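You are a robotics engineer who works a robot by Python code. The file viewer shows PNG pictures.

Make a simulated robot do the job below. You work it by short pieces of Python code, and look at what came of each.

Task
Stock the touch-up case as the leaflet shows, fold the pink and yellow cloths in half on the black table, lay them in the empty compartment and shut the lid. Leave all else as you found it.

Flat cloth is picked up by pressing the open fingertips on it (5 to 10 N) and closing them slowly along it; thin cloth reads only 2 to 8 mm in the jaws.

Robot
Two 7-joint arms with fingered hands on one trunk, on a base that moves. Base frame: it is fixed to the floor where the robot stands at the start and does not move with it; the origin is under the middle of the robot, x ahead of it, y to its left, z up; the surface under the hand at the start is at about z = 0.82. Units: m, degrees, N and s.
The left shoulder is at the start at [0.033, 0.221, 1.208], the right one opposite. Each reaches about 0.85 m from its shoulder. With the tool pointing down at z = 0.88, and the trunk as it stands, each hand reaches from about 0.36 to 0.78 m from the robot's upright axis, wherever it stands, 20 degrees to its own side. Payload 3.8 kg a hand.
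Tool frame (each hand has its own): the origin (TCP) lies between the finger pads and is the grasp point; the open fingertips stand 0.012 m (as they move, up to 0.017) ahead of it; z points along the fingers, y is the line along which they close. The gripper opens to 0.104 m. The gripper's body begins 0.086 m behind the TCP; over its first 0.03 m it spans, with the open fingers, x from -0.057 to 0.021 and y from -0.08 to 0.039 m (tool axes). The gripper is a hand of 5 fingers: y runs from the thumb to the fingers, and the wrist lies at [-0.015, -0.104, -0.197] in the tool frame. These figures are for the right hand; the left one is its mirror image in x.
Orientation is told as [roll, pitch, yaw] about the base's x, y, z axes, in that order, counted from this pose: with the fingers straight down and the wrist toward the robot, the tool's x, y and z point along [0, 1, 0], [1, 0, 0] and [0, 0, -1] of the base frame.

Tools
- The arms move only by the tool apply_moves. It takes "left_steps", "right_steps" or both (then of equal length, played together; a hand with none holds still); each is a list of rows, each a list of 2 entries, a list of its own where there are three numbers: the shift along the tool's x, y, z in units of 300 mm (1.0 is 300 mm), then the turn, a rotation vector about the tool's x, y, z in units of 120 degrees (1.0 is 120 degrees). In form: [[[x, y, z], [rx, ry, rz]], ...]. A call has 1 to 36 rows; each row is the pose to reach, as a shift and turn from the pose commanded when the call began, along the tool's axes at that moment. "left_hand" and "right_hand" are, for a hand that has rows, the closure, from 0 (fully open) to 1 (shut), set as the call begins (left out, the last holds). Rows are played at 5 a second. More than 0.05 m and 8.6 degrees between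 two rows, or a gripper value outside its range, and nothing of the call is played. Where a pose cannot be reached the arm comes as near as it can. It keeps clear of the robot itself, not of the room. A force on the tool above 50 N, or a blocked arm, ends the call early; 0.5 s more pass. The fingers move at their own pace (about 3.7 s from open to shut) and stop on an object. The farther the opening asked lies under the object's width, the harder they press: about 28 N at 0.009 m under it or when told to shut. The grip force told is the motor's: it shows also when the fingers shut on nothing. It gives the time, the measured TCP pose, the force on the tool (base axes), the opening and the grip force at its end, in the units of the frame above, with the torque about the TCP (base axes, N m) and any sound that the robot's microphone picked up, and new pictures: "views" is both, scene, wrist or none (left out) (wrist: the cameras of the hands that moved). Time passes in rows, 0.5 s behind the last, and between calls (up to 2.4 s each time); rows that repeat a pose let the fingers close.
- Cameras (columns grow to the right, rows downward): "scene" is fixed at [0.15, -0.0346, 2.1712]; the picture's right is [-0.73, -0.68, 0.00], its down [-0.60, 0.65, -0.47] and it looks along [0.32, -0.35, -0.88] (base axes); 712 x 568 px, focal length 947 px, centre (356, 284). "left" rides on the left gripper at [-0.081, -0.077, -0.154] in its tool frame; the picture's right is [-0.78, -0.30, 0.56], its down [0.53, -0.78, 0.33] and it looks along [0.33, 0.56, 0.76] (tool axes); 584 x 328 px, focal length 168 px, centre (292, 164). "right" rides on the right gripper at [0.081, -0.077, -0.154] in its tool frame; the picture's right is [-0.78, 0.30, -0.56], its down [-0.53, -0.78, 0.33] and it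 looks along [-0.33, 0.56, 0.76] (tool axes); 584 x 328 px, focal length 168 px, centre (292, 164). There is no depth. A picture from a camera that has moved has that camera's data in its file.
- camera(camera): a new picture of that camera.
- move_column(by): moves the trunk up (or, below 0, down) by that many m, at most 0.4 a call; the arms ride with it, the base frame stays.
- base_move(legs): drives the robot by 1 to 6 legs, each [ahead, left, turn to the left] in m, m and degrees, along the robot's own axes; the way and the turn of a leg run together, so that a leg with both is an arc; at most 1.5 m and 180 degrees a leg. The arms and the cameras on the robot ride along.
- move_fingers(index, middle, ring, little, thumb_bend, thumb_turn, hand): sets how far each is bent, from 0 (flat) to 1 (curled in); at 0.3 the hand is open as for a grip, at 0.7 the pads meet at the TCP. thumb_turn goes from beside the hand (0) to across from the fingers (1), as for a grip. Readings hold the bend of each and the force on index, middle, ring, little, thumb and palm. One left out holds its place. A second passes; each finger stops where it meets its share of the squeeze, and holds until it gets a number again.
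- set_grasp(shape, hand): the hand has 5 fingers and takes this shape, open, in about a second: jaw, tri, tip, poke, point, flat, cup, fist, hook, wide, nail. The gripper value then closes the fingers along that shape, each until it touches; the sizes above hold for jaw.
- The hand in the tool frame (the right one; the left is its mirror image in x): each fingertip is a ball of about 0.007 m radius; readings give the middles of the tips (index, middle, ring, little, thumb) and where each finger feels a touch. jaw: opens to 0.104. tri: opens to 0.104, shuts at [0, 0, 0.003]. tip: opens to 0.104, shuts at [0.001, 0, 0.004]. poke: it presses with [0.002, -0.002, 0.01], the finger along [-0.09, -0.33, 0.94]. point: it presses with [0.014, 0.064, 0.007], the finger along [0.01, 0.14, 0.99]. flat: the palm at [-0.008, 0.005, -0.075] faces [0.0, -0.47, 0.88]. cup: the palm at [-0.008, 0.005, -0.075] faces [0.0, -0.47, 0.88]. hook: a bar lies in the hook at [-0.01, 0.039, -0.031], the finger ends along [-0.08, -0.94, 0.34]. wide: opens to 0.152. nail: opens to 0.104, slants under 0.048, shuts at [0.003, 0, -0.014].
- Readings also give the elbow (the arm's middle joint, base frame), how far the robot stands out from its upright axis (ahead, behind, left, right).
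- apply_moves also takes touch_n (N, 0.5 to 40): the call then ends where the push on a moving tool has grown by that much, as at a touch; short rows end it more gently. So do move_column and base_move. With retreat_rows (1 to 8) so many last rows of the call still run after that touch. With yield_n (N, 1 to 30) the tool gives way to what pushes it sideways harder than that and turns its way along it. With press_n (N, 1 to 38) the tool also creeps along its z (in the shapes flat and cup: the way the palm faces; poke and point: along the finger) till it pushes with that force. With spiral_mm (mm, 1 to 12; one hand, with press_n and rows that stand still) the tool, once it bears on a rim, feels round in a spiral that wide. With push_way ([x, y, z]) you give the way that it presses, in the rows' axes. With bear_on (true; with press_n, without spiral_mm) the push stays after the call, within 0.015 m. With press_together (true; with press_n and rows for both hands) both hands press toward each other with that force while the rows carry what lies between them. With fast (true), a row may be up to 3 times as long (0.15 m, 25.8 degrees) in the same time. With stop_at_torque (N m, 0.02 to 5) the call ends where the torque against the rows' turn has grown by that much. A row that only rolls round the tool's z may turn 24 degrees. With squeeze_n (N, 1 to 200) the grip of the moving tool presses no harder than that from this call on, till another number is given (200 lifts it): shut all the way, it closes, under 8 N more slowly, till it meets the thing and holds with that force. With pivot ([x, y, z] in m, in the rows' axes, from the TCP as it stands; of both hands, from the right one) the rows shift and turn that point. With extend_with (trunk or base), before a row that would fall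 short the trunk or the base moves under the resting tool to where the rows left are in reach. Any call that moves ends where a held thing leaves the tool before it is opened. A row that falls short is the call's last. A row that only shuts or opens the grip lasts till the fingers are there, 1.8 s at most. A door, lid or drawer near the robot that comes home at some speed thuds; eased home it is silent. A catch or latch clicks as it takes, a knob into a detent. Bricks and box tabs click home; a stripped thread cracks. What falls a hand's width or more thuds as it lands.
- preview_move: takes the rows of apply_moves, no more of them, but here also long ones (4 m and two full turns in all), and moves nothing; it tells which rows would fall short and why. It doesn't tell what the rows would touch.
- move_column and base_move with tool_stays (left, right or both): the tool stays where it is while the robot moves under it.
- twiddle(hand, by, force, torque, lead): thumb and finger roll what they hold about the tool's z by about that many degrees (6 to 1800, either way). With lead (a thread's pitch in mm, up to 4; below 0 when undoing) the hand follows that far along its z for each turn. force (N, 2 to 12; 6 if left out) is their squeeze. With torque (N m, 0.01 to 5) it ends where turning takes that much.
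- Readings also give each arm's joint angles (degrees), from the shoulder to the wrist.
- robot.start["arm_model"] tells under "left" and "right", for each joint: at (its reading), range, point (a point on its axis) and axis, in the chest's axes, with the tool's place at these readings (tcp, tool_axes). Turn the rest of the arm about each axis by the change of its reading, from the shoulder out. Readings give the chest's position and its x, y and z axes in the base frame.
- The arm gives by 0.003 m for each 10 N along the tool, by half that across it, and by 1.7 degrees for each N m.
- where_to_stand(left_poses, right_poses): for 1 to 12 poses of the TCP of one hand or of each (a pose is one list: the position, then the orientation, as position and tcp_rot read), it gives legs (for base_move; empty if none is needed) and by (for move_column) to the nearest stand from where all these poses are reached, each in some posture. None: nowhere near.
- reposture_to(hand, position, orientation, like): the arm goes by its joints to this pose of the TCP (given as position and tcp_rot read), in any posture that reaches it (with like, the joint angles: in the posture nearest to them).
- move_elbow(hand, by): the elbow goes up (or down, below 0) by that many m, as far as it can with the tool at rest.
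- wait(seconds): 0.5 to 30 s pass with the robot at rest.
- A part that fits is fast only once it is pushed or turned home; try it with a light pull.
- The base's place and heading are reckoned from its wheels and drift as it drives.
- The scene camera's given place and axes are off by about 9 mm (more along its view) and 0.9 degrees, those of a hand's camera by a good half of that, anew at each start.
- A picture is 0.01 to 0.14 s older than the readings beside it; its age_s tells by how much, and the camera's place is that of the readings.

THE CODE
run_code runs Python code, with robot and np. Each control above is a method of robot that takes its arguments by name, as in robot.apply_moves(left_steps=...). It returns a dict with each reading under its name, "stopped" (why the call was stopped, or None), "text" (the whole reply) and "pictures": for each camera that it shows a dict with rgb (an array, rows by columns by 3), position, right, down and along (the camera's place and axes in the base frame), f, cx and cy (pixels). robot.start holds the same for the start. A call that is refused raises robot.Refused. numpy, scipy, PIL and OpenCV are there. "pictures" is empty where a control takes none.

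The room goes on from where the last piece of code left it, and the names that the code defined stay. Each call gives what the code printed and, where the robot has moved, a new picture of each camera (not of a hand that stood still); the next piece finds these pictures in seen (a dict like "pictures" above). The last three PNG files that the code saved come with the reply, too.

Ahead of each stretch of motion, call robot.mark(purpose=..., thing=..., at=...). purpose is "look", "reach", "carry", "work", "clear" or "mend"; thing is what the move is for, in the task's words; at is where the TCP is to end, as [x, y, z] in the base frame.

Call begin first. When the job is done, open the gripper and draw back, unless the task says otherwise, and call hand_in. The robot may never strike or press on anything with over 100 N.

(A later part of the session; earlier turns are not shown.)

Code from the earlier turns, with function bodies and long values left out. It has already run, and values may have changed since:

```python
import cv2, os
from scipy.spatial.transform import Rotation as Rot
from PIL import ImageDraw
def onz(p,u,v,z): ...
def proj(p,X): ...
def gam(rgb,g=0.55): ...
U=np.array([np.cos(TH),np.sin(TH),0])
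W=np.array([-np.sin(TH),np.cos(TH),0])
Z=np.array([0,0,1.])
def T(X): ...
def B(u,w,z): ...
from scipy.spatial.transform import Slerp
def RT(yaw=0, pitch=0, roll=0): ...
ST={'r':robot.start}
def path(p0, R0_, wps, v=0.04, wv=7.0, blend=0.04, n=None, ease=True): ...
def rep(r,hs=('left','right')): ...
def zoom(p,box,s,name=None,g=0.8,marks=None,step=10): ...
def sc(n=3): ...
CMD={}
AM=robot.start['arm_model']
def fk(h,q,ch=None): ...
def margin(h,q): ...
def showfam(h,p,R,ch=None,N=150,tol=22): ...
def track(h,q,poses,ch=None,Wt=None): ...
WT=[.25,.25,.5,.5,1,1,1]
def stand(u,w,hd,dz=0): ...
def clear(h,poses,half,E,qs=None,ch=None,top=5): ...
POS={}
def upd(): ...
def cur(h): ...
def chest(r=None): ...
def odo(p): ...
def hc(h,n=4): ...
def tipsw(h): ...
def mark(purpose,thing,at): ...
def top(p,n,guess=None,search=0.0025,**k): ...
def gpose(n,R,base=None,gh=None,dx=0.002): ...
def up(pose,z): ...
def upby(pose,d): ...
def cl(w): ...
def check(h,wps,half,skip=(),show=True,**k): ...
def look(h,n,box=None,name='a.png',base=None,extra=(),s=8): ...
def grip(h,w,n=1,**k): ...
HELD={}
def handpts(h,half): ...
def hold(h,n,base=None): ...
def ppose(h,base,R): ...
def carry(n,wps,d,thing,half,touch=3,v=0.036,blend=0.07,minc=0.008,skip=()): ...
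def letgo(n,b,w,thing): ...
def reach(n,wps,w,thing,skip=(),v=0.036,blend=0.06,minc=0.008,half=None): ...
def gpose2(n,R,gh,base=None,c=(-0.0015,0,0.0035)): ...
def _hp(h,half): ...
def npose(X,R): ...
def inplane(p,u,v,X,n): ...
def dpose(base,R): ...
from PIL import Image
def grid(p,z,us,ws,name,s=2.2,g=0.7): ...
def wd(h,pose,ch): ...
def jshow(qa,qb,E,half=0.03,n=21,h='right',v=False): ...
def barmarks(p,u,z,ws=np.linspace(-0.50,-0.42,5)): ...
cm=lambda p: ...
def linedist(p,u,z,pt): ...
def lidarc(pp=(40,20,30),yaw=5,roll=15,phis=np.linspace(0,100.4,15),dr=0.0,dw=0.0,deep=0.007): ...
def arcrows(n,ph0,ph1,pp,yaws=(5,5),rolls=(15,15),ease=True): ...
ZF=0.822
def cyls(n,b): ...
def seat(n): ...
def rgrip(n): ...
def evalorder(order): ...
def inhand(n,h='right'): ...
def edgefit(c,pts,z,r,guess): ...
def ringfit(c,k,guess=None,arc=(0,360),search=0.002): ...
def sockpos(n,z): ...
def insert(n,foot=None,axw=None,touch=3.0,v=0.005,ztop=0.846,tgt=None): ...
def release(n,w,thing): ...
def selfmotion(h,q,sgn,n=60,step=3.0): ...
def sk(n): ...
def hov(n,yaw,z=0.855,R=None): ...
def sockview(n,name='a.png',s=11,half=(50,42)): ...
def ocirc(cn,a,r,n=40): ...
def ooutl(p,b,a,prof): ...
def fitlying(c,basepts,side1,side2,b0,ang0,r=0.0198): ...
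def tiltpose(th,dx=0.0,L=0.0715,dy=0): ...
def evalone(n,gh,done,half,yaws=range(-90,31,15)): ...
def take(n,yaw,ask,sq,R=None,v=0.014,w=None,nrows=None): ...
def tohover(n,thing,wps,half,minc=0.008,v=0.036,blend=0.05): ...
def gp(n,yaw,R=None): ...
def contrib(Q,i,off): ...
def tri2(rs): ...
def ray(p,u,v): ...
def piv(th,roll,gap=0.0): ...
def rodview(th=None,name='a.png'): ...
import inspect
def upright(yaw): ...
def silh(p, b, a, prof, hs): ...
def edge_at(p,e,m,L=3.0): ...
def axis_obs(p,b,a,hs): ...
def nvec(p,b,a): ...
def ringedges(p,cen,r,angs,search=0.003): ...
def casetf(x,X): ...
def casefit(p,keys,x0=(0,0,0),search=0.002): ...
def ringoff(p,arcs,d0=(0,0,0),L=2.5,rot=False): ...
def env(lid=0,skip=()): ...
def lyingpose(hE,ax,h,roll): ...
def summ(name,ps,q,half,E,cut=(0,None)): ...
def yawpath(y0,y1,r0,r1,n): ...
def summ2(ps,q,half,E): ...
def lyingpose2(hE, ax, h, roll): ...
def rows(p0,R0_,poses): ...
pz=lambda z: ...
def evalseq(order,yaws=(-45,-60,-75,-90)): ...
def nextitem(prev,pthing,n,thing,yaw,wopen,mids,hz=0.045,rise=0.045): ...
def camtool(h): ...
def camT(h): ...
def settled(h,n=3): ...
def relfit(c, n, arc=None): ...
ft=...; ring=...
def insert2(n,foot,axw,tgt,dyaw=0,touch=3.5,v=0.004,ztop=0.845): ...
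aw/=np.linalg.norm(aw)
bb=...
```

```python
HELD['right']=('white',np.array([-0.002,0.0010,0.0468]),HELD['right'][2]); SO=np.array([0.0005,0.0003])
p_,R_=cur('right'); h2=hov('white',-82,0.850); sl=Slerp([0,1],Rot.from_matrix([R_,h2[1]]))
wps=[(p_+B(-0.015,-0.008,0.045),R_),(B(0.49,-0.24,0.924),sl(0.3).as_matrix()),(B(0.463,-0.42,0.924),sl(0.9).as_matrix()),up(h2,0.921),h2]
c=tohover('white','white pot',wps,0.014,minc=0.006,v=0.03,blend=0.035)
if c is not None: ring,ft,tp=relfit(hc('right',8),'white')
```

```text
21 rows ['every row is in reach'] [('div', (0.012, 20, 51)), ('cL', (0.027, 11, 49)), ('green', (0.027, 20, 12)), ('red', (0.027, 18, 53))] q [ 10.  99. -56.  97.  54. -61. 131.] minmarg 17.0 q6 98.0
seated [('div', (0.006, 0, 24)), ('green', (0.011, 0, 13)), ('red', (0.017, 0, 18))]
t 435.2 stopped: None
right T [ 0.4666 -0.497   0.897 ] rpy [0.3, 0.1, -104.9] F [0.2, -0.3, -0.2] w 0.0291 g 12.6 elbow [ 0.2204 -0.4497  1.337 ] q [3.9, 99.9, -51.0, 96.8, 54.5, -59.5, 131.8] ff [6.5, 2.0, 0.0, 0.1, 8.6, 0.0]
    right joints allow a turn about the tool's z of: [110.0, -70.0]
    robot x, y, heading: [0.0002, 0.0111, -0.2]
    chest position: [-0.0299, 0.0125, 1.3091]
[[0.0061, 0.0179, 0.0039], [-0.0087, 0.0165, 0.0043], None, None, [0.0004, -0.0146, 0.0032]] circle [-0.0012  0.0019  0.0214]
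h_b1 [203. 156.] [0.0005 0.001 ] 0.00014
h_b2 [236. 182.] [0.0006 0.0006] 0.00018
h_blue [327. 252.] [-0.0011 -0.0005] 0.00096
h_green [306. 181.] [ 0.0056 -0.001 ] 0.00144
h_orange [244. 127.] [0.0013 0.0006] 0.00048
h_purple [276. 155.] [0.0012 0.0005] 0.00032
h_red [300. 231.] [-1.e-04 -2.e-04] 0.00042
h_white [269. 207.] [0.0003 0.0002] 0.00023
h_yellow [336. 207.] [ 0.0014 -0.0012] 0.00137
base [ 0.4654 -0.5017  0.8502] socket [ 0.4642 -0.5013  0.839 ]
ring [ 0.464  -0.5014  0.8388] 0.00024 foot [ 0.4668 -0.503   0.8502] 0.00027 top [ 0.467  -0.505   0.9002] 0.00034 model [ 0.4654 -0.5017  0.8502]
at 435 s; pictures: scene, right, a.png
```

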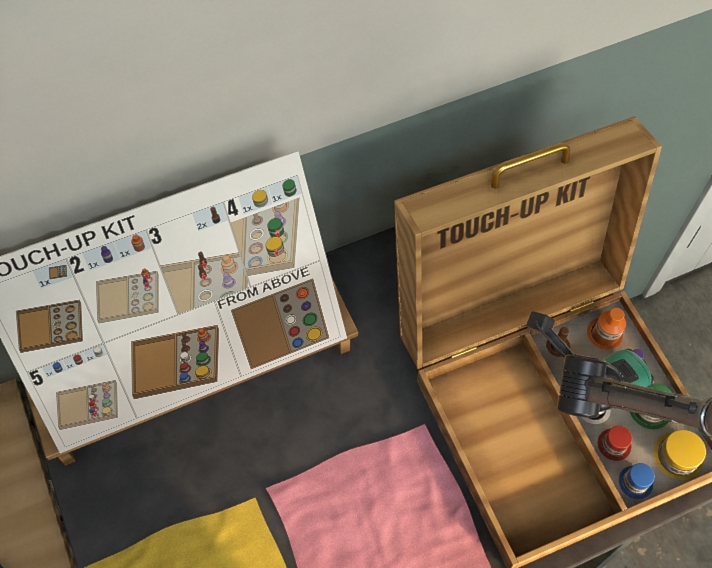

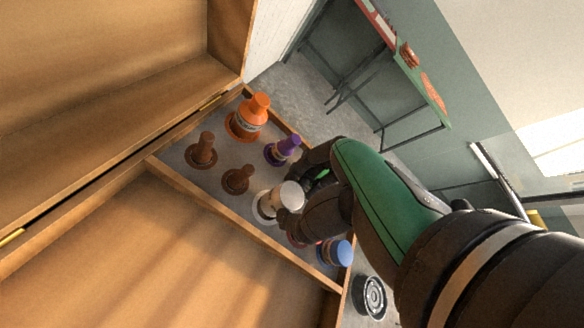

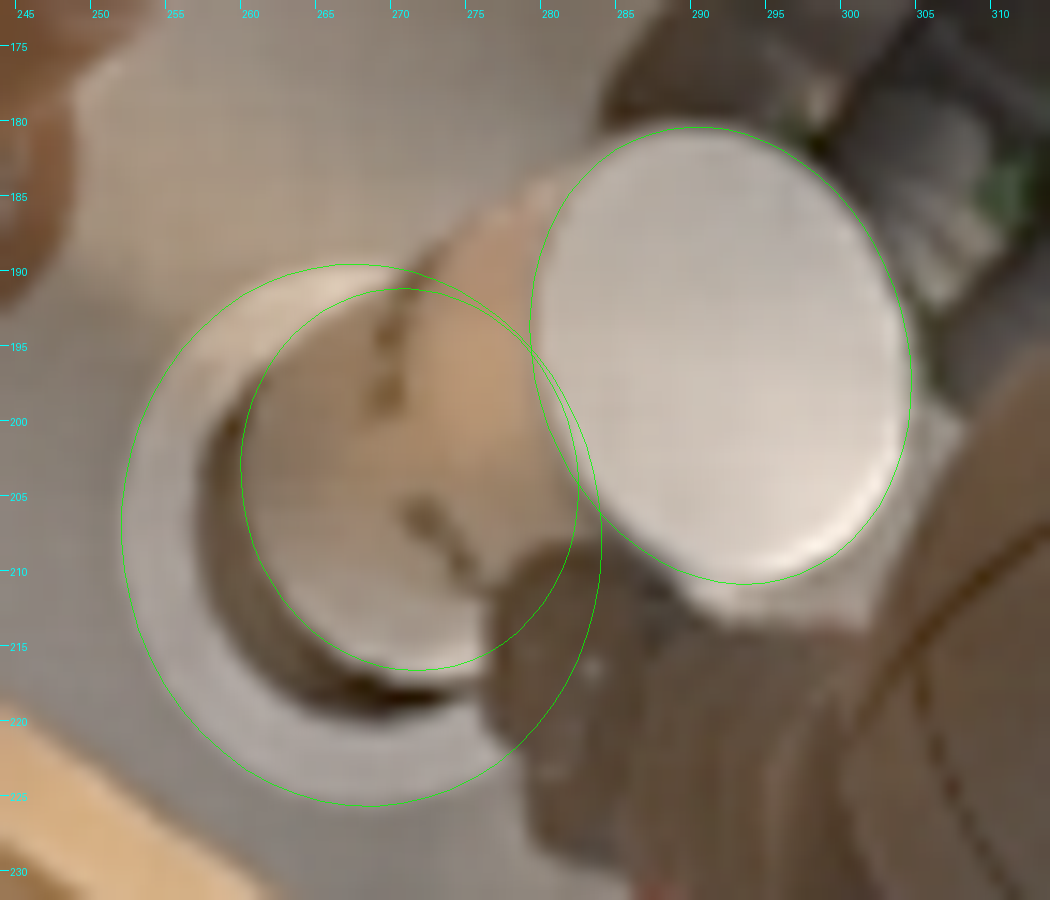

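```python
aw=B(0.005,-0.022,1); aw/=np.linalg.norm(aw)
b=insert2('white',ft,aw,ring,ztop=0.846)
```

```text
every row is in reach [('div', (0.007, 0, 24)), ('green', (0.012, 0, 13)), ('red', (0.016, 0, 18))]
t 437.8 stopped: stopped in row 9 (right hand): the force on the tool changed by as much as was asked; the commanded pose now lies on the row's line, as far along as the tool got
right T [ 0.4642 -0.4941  0.87  ] rpy [0.7, -1.4, -104.9] F [0.1, -0.6, 0.6] w 0.0295 g 12.4 elbow [ 0.2215 -0.4501  1.311 ] q [3.1, 94.9, -50.9, 94.7, 48.8, -61.2, 134.8] ff [7.6, 2.0, 0.0, 0.0, 9.2, 0.0]
    right joints allow a turn about the tool's z of: [120.0, -70.0]
    robot x, y, heading: [0.0002, 0.0111, -0.2]
    chest position: [-0.0298, 0.0127, 1.3092]
    stopped in row 9 (right hand): the force on the tool changed by as much as was asked; the commanded pose now lies on the row's line, as far along as the tool got
foot at [ 0.4649 -0.5013  0.8233] socket [ 0.464  -0.5014] [[0.0042, 0.0172, 0.0043], [-0.0088, 0.0163, 0.0032], None, None, [-0.0006, -0.015, 0.0028]]
at 438 s; pictures: scene, right, a.png
```

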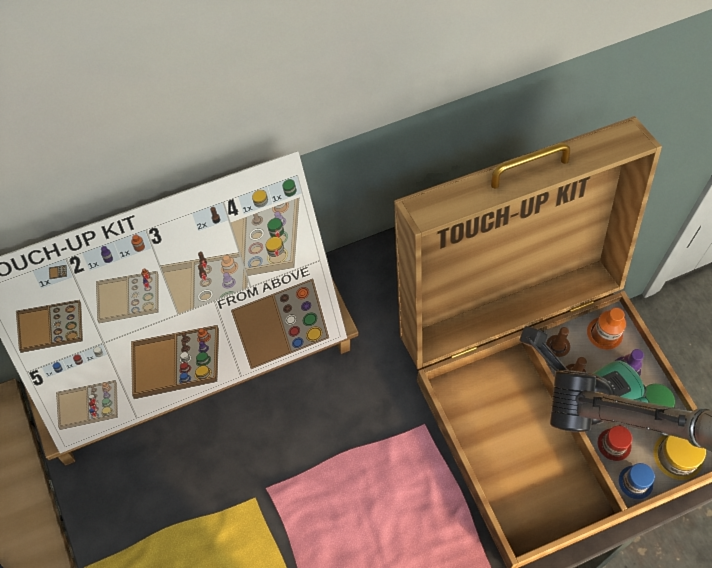

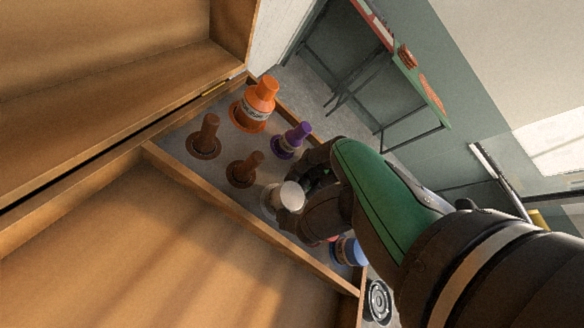

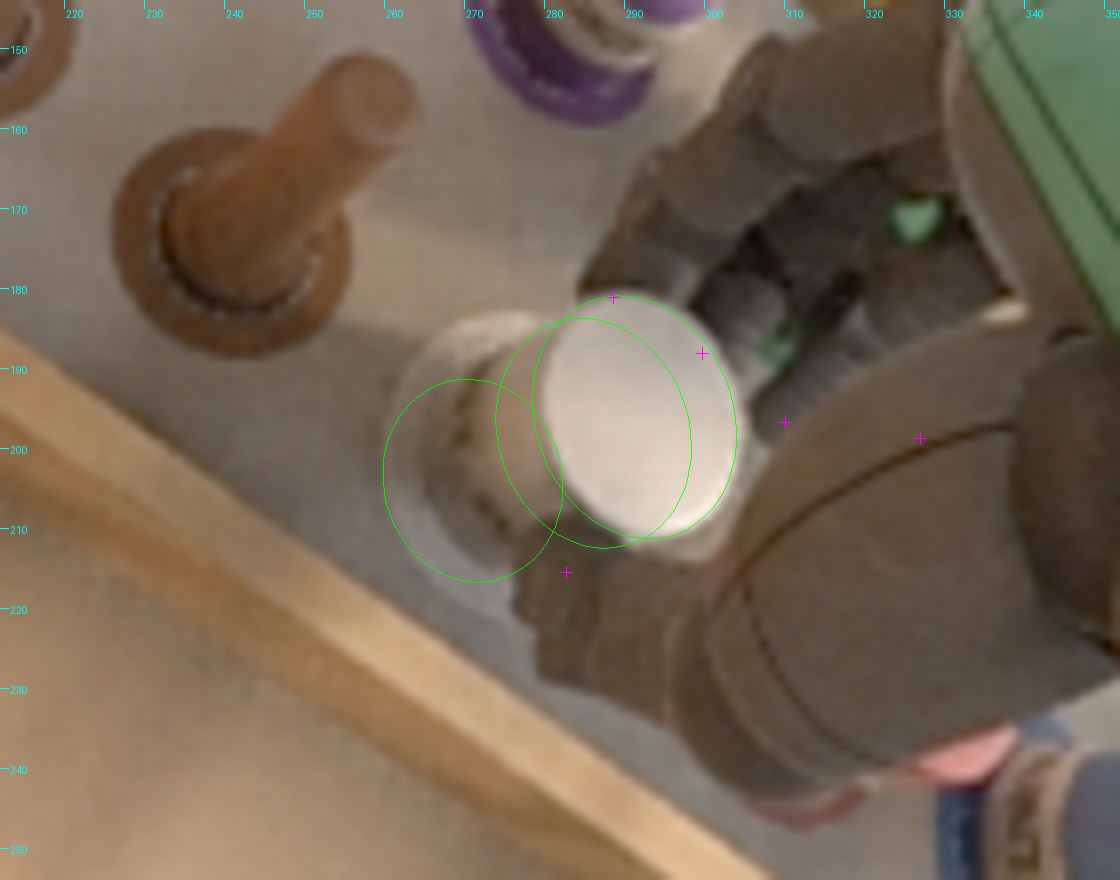

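```python
release('white',0.045,'white pot')
cl_=hc('left',6); s=sc()
zoom(cl_,(0,0,584,328),2.2,'a.png',step=50,g=0.7)
def tortho(p,z,ur,wr,res=0.0008,name=None,g=0.7,grid=0.05,marks=()):
    us=np.arange(ur[1],ur[0],-res); ws=np.arange(wr[1],wr[0],-res); Uu,Ww=np.meshgrid(us,ws,indexing='ij')
    X=Uu[...,None]*U+Ww[...,None]*W+z*Z; uv=proj(p,X).astype(np.float32); fr=((X-np.array(p['position']))@np.array(p['along']))>0
    im=cv2.remap(np.ascontiguousarray(gam(p['rgb'],g)),uv[...,0]-0.5,uv[...,1]-0.5,cv2.INTER_CUBIC); im[~fr]=0; raw=im.copy()
    im=Image.fromarray(im); d=ImageDraw.Draw(im,'RGBA')
    if grid:
        for x in np.arange(np.ceil(ur[0]/grid)*grid,ur[1],grid):
            r_=(ur[1]-x)/res; d.line([(0,r_),(im.width,r_)],fill=(0,255,255,70)); d.text((2,r_),'%.2f'%x,fill=(0,255,255,255))
        for y in np.arange(np.ceil(wr[0]/grid)*grid,wr[1],grid):
            c_=(wr[1]-y)/res; d.line([(c_,0),(c_,im.height)],fill=(0,255,255,70)); d.text((c_+2,2),'%.2f'%y,fill=(0,255,255,255))
    for m in marks:
        m=np.atleast_2d(m); q=[((wr[1]-a[1])/res,(ur[1]-a[0])/res) for a in m]
        if len(q)==1: x,y=q[0]; d.line([(x-6,y),(x+6,y)],fill=(255,0,255,255)); d.line([(x,y-6),(x,y+6)],fill=(255,0,255,255))
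        else: d.line(q,fill=(0,255,0,220))
    if name: im.save(name)
    return raw
tortho(cl_,0.816,(0.2,0.7),(-0.4,0.4),0.0007,'b.png')
tortho(s,0.816,(0.2,0.7),(-0.4,0.4),0.0007,'c.png');
```

```text
t 439.0 None w 0.0443 g 0.1 ff [0.0, 0.0, 0.1, 0.0, 0.1, 0.1] F [-0.1, -0.5, 0.1] [[0.0057, 0.0306, 0.0044], [-0.0111, 0.0286, 0.0035], [-0.0281, 0.0299, -0.0006], [-0.0431, 0.0319, -0.0119], [-0.0014, -0.0294, 0.0026]]
at 439 s; pictures: scene, right, a.png, b.png, c.png
```

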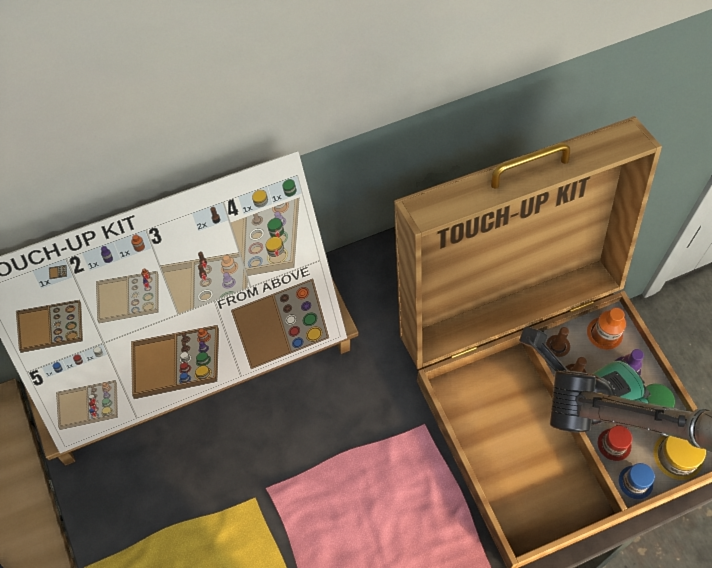

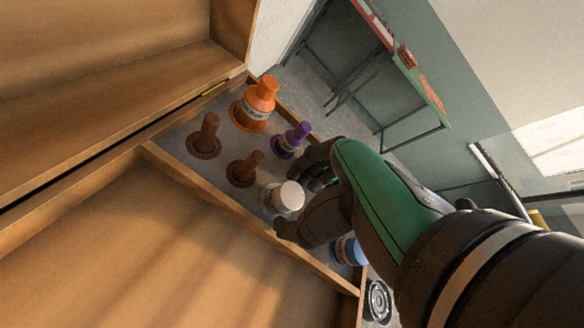

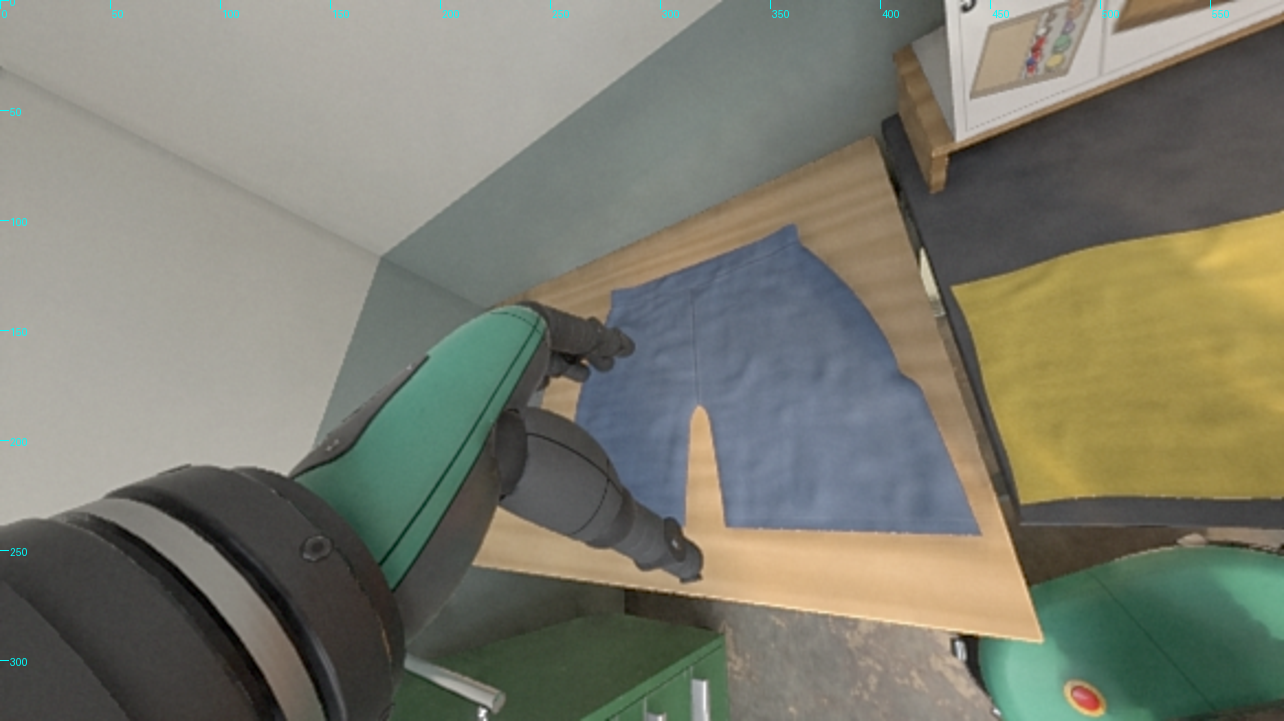

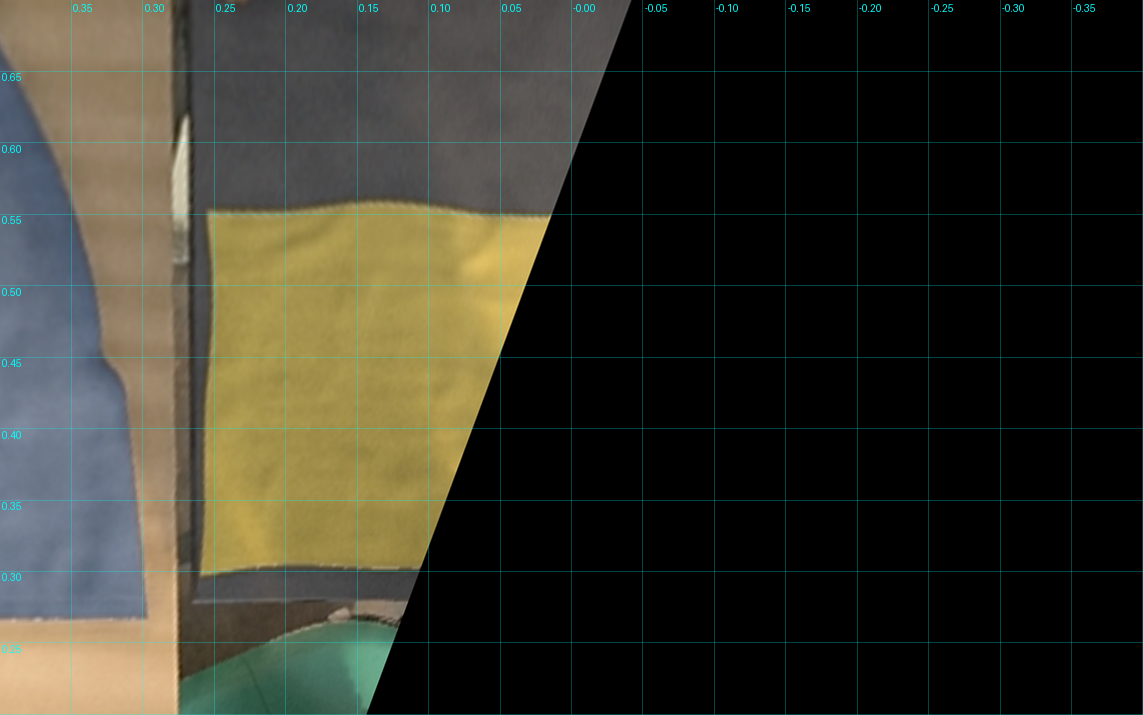

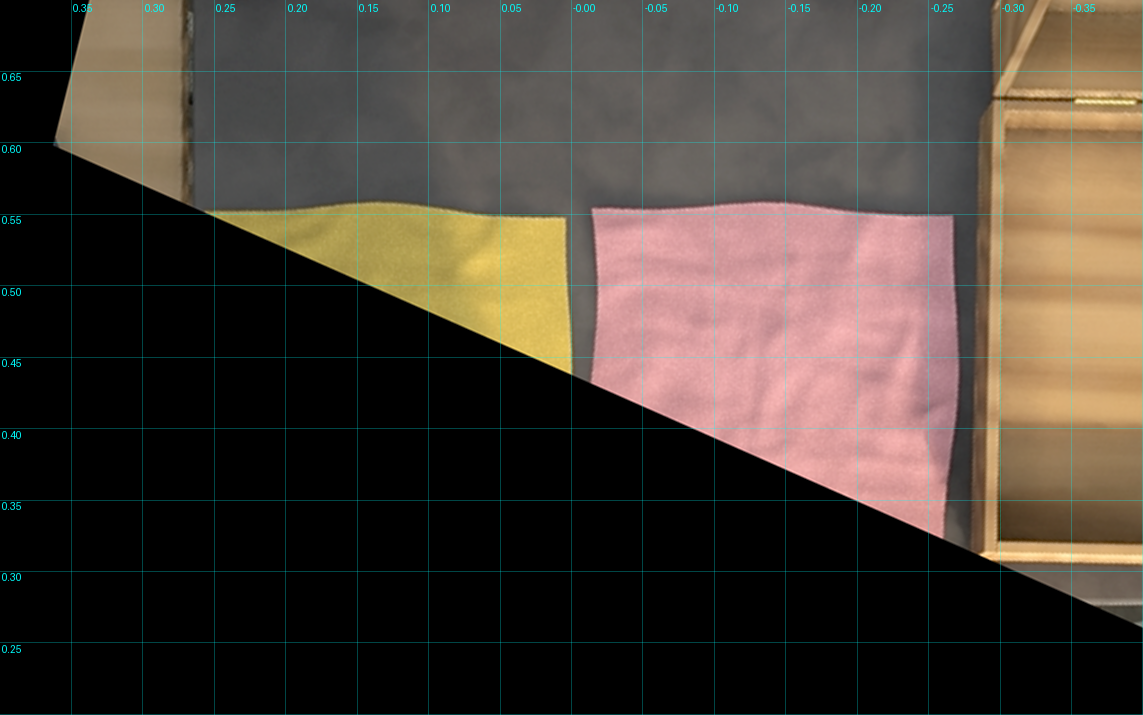

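```python
c=hc('right',4); zoom(c,(300,200,460,328),7,'a.png',g=0.6)
print('floor thing',T(onz(c,372,298,0.02)),T(onz(c,356,298,0.02)),T(onz(c,388,298,0.02)))
print(AM['left']['range']); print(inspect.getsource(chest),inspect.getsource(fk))
qR=np.array(ST['r']['right_joint angles']); qL=np.array(ST['r']['left_joint angles'])
for h,u_,yaws in (('right',0.53,(75,90)),('left',0.32,(-75,-90))):
    for yw in yaws:
        for w_ in (0.13,-0.14):
            pose=(B(u_,w_,0.828),RT(yw)); print(h,yw,w_,'wd',round(wd(h,pose,None),3)); showfam(h,*pose,None,60,35)
```

```text
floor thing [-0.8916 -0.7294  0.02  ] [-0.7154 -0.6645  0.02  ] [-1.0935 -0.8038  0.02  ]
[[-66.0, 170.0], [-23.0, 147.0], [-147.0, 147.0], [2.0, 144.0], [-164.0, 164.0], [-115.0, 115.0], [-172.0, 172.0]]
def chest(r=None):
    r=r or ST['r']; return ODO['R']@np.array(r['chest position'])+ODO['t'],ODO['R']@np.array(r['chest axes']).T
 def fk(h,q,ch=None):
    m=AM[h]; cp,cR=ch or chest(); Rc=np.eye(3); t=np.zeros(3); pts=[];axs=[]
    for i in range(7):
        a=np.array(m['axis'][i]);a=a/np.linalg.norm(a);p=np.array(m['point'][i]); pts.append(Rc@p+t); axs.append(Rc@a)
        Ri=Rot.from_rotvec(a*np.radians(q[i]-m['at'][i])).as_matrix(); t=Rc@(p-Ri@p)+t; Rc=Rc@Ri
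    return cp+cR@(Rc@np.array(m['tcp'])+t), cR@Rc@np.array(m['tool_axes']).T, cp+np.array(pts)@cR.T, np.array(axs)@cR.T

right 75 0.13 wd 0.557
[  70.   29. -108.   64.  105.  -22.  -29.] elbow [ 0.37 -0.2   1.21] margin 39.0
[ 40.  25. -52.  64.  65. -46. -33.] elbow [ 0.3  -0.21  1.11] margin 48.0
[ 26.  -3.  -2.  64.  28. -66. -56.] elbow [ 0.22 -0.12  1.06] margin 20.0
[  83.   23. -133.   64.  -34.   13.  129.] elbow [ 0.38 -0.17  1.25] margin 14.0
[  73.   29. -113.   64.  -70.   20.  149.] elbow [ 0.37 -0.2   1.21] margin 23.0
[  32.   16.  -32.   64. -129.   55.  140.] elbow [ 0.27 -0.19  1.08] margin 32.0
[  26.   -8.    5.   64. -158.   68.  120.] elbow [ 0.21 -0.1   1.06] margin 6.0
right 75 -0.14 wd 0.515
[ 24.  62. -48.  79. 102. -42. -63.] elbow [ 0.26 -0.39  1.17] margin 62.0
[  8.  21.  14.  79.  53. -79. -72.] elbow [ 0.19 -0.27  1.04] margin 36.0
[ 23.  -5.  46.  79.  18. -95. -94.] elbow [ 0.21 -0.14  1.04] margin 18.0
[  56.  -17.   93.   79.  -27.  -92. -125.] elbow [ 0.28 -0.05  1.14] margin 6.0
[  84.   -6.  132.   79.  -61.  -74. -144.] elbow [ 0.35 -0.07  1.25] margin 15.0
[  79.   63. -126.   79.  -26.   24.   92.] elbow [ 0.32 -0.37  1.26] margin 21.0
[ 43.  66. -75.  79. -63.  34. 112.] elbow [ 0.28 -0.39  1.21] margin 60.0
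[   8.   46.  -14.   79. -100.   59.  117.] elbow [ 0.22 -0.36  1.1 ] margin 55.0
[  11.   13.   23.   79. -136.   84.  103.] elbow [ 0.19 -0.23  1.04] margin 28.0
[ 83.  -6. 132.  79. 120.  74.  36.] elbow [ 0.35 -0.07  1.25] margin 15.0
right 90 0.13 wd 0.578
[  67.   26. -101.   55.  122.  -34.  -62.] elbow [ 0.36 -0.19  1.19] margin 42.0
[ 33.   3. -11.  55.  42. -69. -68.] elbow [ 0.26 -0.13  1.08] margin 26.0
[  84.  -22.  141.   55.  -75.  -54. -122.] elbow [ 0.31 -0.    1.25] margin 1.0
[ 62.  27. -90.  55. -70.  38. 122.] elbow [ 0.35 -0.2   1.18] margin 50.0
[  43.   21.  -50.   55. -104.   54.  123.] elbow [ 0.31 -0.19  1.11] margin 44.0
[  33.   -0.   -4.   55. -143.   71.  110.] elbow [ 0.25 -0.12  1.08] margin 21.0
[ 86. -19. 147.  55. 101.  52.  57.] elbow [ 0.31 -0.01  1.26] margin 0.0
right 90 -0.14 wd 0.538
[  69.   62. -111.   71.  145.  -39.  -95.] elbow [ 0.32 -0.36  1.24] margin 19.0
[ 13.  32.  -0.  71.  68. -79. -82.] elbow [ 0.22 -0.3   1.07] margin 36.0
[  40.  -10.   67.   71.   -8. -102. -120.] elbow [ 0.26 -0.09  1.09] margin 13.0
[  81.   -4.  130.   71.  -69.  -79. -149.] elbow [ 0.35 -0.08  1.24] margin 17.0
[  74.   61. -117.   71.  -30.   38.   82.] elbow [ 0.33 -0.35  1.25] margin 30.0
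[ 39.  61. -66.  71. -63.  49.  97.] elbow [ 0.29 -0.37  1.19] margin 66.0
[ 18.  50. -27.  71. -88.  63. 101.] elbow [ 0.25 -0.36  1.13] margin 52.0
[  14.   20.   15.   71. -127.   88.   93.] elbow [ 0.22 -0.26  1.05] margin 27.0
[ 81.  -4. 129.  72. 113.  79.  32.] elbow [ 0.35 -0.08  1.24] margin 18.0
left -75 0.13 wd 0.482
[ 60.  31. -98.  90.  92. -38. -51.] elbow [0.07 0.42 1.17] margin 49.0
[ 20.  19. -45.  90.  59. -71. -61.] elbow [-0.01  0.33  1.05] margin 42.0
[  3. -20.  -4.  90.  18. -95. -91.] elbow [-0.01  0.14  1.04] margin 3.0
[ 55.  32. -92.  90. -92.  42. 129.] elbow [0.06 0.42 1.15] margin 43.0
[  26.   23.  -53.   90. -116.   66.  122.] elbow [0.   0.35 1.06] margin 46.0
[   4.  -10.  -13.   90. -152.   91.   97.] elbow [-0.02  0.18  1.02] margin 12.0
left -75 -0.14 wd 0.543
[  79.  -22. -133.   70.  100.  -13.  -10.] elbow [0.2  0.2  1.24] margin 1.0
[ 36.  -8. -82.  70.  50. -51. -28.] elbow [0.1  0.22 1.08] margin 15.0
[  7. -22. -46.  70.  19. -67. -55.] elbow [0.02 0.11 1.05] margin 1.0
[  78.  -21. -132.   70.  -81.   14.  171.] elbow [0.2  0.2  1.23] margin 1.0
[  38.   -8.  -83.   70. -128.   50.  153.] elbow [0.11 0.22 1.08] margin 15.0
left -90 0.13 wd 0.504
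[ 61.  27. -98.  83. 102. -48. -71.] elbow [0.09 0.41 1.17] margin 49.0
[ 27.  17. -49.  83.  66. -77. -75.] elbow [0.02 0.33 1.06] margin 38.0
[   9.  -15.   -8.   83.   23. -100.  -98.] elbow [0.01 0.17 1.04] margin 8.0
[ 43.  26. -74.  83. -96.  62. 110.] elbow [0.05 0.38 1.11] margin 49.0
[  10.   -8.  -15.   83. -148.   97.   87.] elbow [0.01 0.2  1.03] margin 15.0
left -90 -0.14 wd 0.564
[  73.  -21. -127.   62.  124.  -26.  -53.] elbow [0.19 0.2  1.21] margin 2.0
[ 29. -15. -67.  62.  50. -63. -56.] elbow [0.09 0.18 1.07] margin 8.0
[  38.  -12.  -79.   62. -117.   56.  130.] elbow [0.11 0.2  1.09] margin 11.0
at 439 s; pictures: a.png
```

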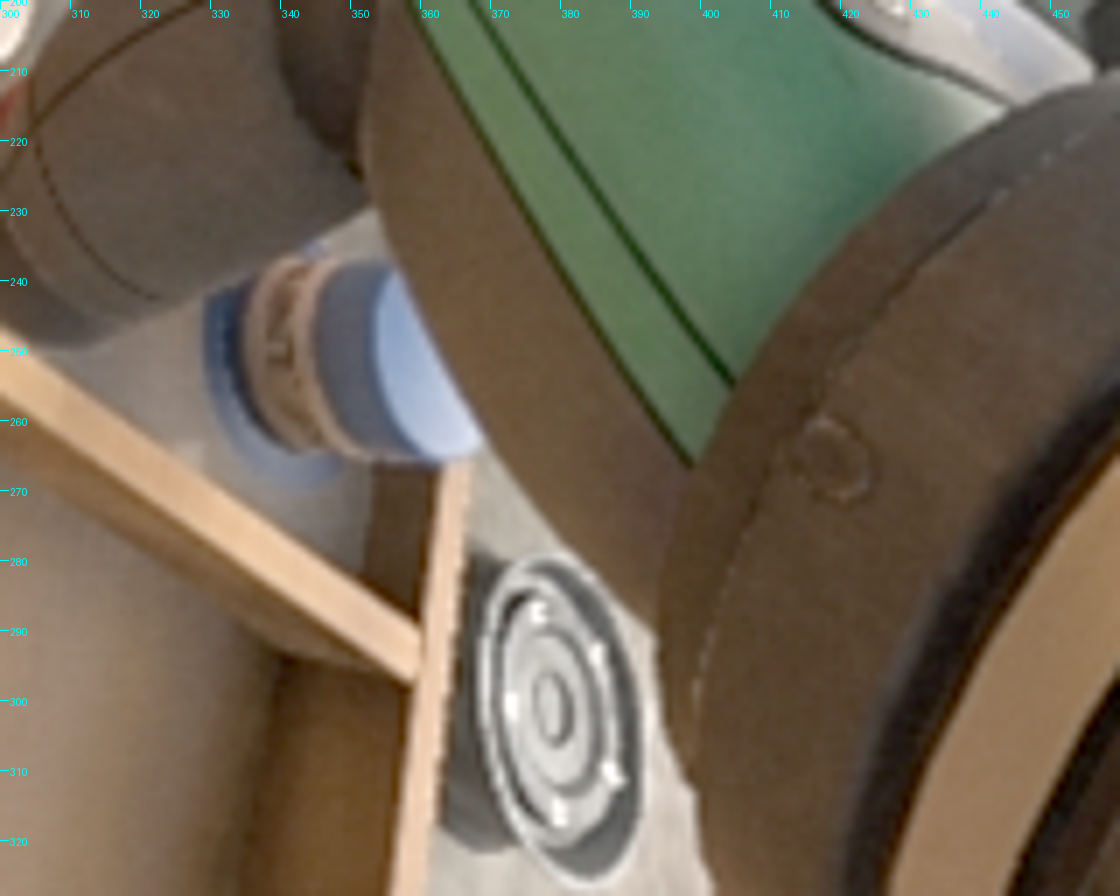

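```python
def lean(R,l): return Rot.from_rotvec(-U*np.radians(l)).as_matrix()@R   # + = hand leans to the left
YR,YL=82,-82
def pair(w,z,l=0,uN=0.325,uF=0.527,yr=None,yl=None):
    return (B(uN,w,z),lean(RT(YL if yl is None else yl),l)),(B(uF,w,z),lean(RT(YR if yr is None else yr),l))
keyP=[(-0.14,0.88,0),(-0.14,0.828,0),(-0.24,0.96,10),(-0.145,0.84,28)]
keyY=[(0.13,0.88,0),(0.13,0.828,0),(-0.09,0.96,10),(0.01,0.84,28),(0.0,0.828,0)]
keyC=[(-0.2,1.0,5),(-0.43,1.0,15,0.35,0.552),(-0.43,0.96,15,0.35,0.552),(-0.335,0.855,20,0.35,0.552)]
seedL=np.array([43,26,-74,83,-96,62,110.]); seedR=np.array([39,50,-66,65,110,-49,-75.])
Ecl=env(100.4)
def evalstand(st_,keys,v=False):
    ch=stand(*st_); out={}
    for h,i,seed in (('left',0,seedL),('right',1,seedR)):
        ps=[pair(*k)[i] for k in keys]; q=seed; ms=[];wds=[];ez=[]
        for P in ps:
            o=track(h,q,[P,P,P],ch,Wt=WT); q,e=o[-1]; m=margin(h,q); ms.append(m.min() if e<1e-3 else -e*1000); wds.append(wd(h,P,ch)); el=T(fk(h,q,ch)[2][3]); ez.append(el[2])
            if v: print(h,T(P[0]),q.round(0),round(e,4),'wd %.3f'%wds[-1],'elbow',el.round(2),clear(h,[P],0.02,{k:x for k,x in Ecl.items() if k!='table'},[q],ch,top=1))
        out[h]=(round(min(ms)),round(max(wds),3),round(min(ez),2))
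    return out
print(T(chest()[0]),T(stand(0,0,0,0.1)[0]))
for dz in (0.1,0.0,-0.07):
  for hd in (0,-10,-20):
    for w0 in (-0.05,-0.12,-0.19,-0.26):
        print(dz,hd,w0,'PY',evalstand((0.0,w0,hd,dz),keyP+keyY),'C',evalstand((0.0,w0,hd,dz),keyP[:2]+keyC))
```

```text
ight': (40, np.float64(0.515), np.float64(1.18))}
0.1 0 -0.12 PY {'left': (20, np.float64(0.524), np.float64(1.07)), 'right': (28, np.float64(0.603), np.float64(1.11))} C {'left': (-99, np.float64(0.583), np.float64(1.08)), 'right': (39, np.float64(0.505), np.float64(1.16))}
0.1 0 -0.19 PY {'left': (26, np.float64(0.542), np.float64(1.08)), 'right': (-110, np.float64(0.644), np.float64(1.11))} C {'left': (6, np.float64(0.545), np.float64(1.08)), 'right': (42, np.float64(0.518), np.float64(1.14))}
0.1 0 -0.26 PY {'left': (33, np.float64(0.568), np.float64(1.09)), 'right': (-80, np.float64(0.691), np.float64(1.13))} C {'left': (18, np.float64(0.524), np.float64(1.08)), 'right': (45, np.float64(0.541), np.float64(1.13))}
0.1 -10 -0.05 PY {'left': (9, np.float64(0.504), np.float64(1.06)), 'right': (27, np.float64(0.601), np.float64(1.12))} C {'left': (-103, np.float64(0.611), np.float64(1.08)), 'right': (38, np.float64(0.538), np.float64(1.15))}
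0.1 -10 -0.12 PY {'left': (13, np.float64(0.495), np.float64(1.08)), 'right': (-99, np.float64(0.637), np.float64(1.09))} C {'left': (2, np.float64(0.562), np.float64(1.09)), 'right': (40, np.float64(0.536), np.float64(1.14))}
0.1 -10 -0.19 PY {'left': (19, np.float64(0.513), np.float64(1.09)), 'right': (-65, np.float64(0.678), np.float64(1.13))} C {'left': (8, np.float64(0.519), np.float64(1.09)), 'right': (40, np.float64(0.551), np.float64(1.13))}
0.1 -10 -0.26 PY {'left': (27, np.float64(0.539), np.float64(1.11)), 'right': (-116, np.float64(0.724), np.float64(1.13))} C {'left': (12, np.float64(0.496), np.float64(1.09)), 'right': (40, np.float64(0.575), np.float64(1.13))}
0.1 -20 -0.05 PY {'left': (1, np.float64(0.478), np.float64(1.08)), 'right': (-85, np.float64(0.634), np.float64(1.1))} C {'left': (-64, np.float64(0.588), np.float64(1.08)), 'right': (30, np.float64(0.569), np.float64(1.14))}
0.1 -20 -0.12 PY {'left': (5, np.float64(0.469), np.float64(1.09)), 'right': (-62, np.float64(0.669), np.float64(1.13))} C {'left': (2, np.float64(0.537), np.float64(1.07)), 'right': (33, np.float64(0.569), np.float64(1.13))}
0.1 -20 -0.19 PY {'left': (11, np.float64(0.488), np.float64(1.11)), 'right': (-106, np.float64(0.71), np.float64(1.13))} C {'left': (6, np.float64(0.492), np.float64(1.07)), 'right': (34, np.float64(0.585), np.float64(1.13))}
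0.1 -20 -0.26 PY {'left': (21, np.float64(0.515), np.float64(1.14)), 'right': (-126, np.float64(0.754), np.float64(1.14))} C {'left': (7, np.float64(0.468), np.float64(1.08)), 'right': (21, np.float64(0.608), np.float64(1.14))}
0.0 0 -0.05 PY {'left': (8, np.float64(0.473), np.float64(0.98)), 'right': (33, np.float64(0.524), np.float64(1.05))} C {'left': (-92, np.float64(0.609), np.float64(1.0)), 'right': (37, np.float64(0.5), np.float64(1.13))}
0.0 0 -0.12 PY {'left': (11, np.float64(0.465), np.float64(0.98)), 'right': (34, np.float64(0.563), np.float64(1.06))} C {'left': (-89, np.float64(0.56), np.float64(1.0)), 'right': (36, np.float64(0.47), np.float64(1.1))}
0.0 0 -0.19 PY {'left': (16, np.float64(0.485), np.float64(1.0)), 'right': (17, np.float64(0.607), np.float64(0.99))} C {'left': (3, np.float64(0.516), np.float64(1.0)), 'right': (38, np.float64(0.471), np.float64(1.07))}
0.0 0 -0.26 PY {'left': (22, np.float64(0.513), np.float64(1.01)), 'right': (-37, np.float64(0.656), np.float64(1.06))} C {'left': (10, np.float64(0.478), np.float64(1.01)), 'right': (34, np.float64(0.496), np.float64(1.06))}
0.0 -10 -0.05 PY {'left': (3, np.float64(0.447), np.float64(0.97)), 'right': (35, np.float64(0.56), np.float64(1.06))} C {'left': (-93, np.float64(0.589), np.float64(1.0)), 'right': (24, np.float64(0.523), np.float64(1.08))}
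0.0 -10 -0.12 PY {'left': (4, np.float64(0.432), np.float64(1.0)), 'right': (20, np.float64(0.599), np.float64(1.05))} C {'left': (1, np.float64(0.537), np.float64(1.01)), 'right': (26, np.float64(0.498), np.float64(1.07))}
0.0 -10 -0.19 PY {'left': (9, np.float64(0.452), np.float64(1.02)), 'right': (-88, np.float64(0.643), np.float64(1.06))} C {'left': (-21, np.float64(0.49), np.float64(1.02)), 'right': (26, np.float64(0.507), np.float64(1.06))}
0.0 -10 -0.26 PY {'left': (17, np.float64(0.482), np.float64(1.04)), 'right': (-103, np.float64(0.691), np.float64(1.05))} C {'left': (2, np.float64(0.449), np.float64(1.02)), 'right': (25, np.float64(0.533), np.float64(1.05))}
0.0 -20 -0.05 PY {'left': (-127, np.float64(0.418), np.float64(0.96)), 'right': (18, np.float64(0.596), np.float64(1.06))} C {'left': (-127, np.float64(0.565), np.float64(0.99)), 'right': (18, np.float64(0.553), np.float64(1.06))}
0.0 -20 -0.12 PY {'left': (1, np.float64(0.402), np.float64(0.99)), 'right': (-81, np.float64(0.633), np.float64(1.03))} C {'left': (1, np.float64(0.511), np.float64(0.97)), 'right': (20, np.float64(0.53), np.float64(1.06))}
0.0 -20 -0.19 PY {'left': (3, np.float64(0.423), np.float64(1.04)), 'right': (-90, np.float64(0.676), np.float64(1.06))} C {'left': (1, np.float64(0.462), np.float64(0.97)), 'right': (21, np.float64(0.544), np.float64(1.06))}
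0.0 -20 -0.26 PY {'left': (11, np.float64(0.455), np.float64(1.07)), 'right': (-104, np.float64(0.723), np.float64(1.06))} C {'left': (-118, np.float64(0.418), np.float64(1.05)), 'right': (22, np.float64(0.569), np.float64(1.06))}
-0.07 0 -0.05 PY {'left': (-152, np.float64(0.468), np.float64(0.92)), 'right': (24, np.float64(0.504), np.float64(1.0))} C {'left': (-152, np.float64(0.603), np.float64(0.93)), 'right': (26, np.float64(0.505), np.float64(1.08))}
-0.07 0 -0.12 PY {'left': (5, np.float64(0.432), np.float64(0.92)), 'right': (26, np.float64(0.544), np.float64(1.0))} C {'left': (-79, np.float64(0.554), np.float64(0.95)), 'right': (27, np.float64(0.476), np.float64(1.04))}
-0.07 0 -0.19 PY {'left': (10, np.float64(0.454), np.float64(0.94)), 'right': (25, np.float64(0.59), np.float64(1.0))} C {'left': (3, np.float64(0.509), np.float64(0.96)), 'right': (25, np.float64(0.456), np.float64(1.02))}
-0.07 0 -0.26 PY {'left': (16, np.float64(0.488), np.float64(0.95)), 'right': (-90, np.float64(0.64), np.float64(1.01))} C {'left': (5, np.float64(0.471), np.float64(0.96)), 'right': (22, np.float64(0.475), np.float64(1.01))}
-0.07 -10 -0.05 PY {'left': (-152, np.float64(0.441), np.float64(0.89)), 'right': (26, np.float64(0.542), np.float64(1.01))} C {'left': (-152, np.float64(0.583), np.float64(0.94)), 'right': (12, np.float64(0.528), np.float64(1.03))}
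-0.07 -10 -0.12 PY {'left': (3, np.float64(0.401), np.float64(0.9)), 'right': (24, np.float64(0.581), np.float64(1.01))} C {'left': (-113, np.float64(0.531), np.float64(0.95)), 'right': (14, np.float64(0.503), np.float64(1.01))}
-0.07 -10 -0.19 PY {'left': (3, np.float64(0.419), np.float64(0.96)), 'right': (-92, np.float64(0.626), np.float64(1.0))} C {'left': (-74, np.float64(0.484), np.float64(0.94)), 'right': (15, np.float64(0.486), np.float64(1.0))}
-0.07 -10 -0.26 PY {'left': (10, np.float64(0.454), np.float64(0.99)), 'right': (-86, np.float64(0.676), np.float64(1.0))} C {'left': (-59, np.float64(0.442), np.float64(0.94)), 'right': (15, np.float64(0.513), np.float64(1.0))}
-0.07 -20 -0.05 PY {'left': (-160, np.float64(0.412), np.float64(0.94)), 'right': (22, np.float64(0.578), np.float64(1.01))} C {'left': (-179, np.float64(0.559), np.float64(0.94)), 'right': (8, np.float64(0.558), np.float64(1.01))}
-0.07 -20 -0.12 PY {'left': (-140, np.float64(0.368), np.float64(0.88)), 'right': (3, np.float64(0.617), np.float64(0.98))} C {'left': (-140, np.float64(0.505), np.float64(0.92)), 'right': (11, np.float64(0.535), np.float64(1.01))}
-0.07 -20 -0.19 PY {'left': (1, np.float64(0.388), np.float64(0.94)), 'right': (-88, np.float64(0.661), np.float64(1.0))} C {'left': (-51, np.float64(0.454), np.float64(0.99)), 'right': (12, np.float64(0.524), np.float64(1.0))}
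-0.07 -20 -0.26 PY {'left': (5, np.float64(0.425), np.float64(1.05)), 'right': (-98, np.float64(0.709), np.float64(1.01))} C {'left': (-57, np.float64(0.41), np.float64(0.9)), 'right': (13, np.float64(0.55), np.float64(1.01))}
at 439 s; pictures: none, as the robot has not moved
```

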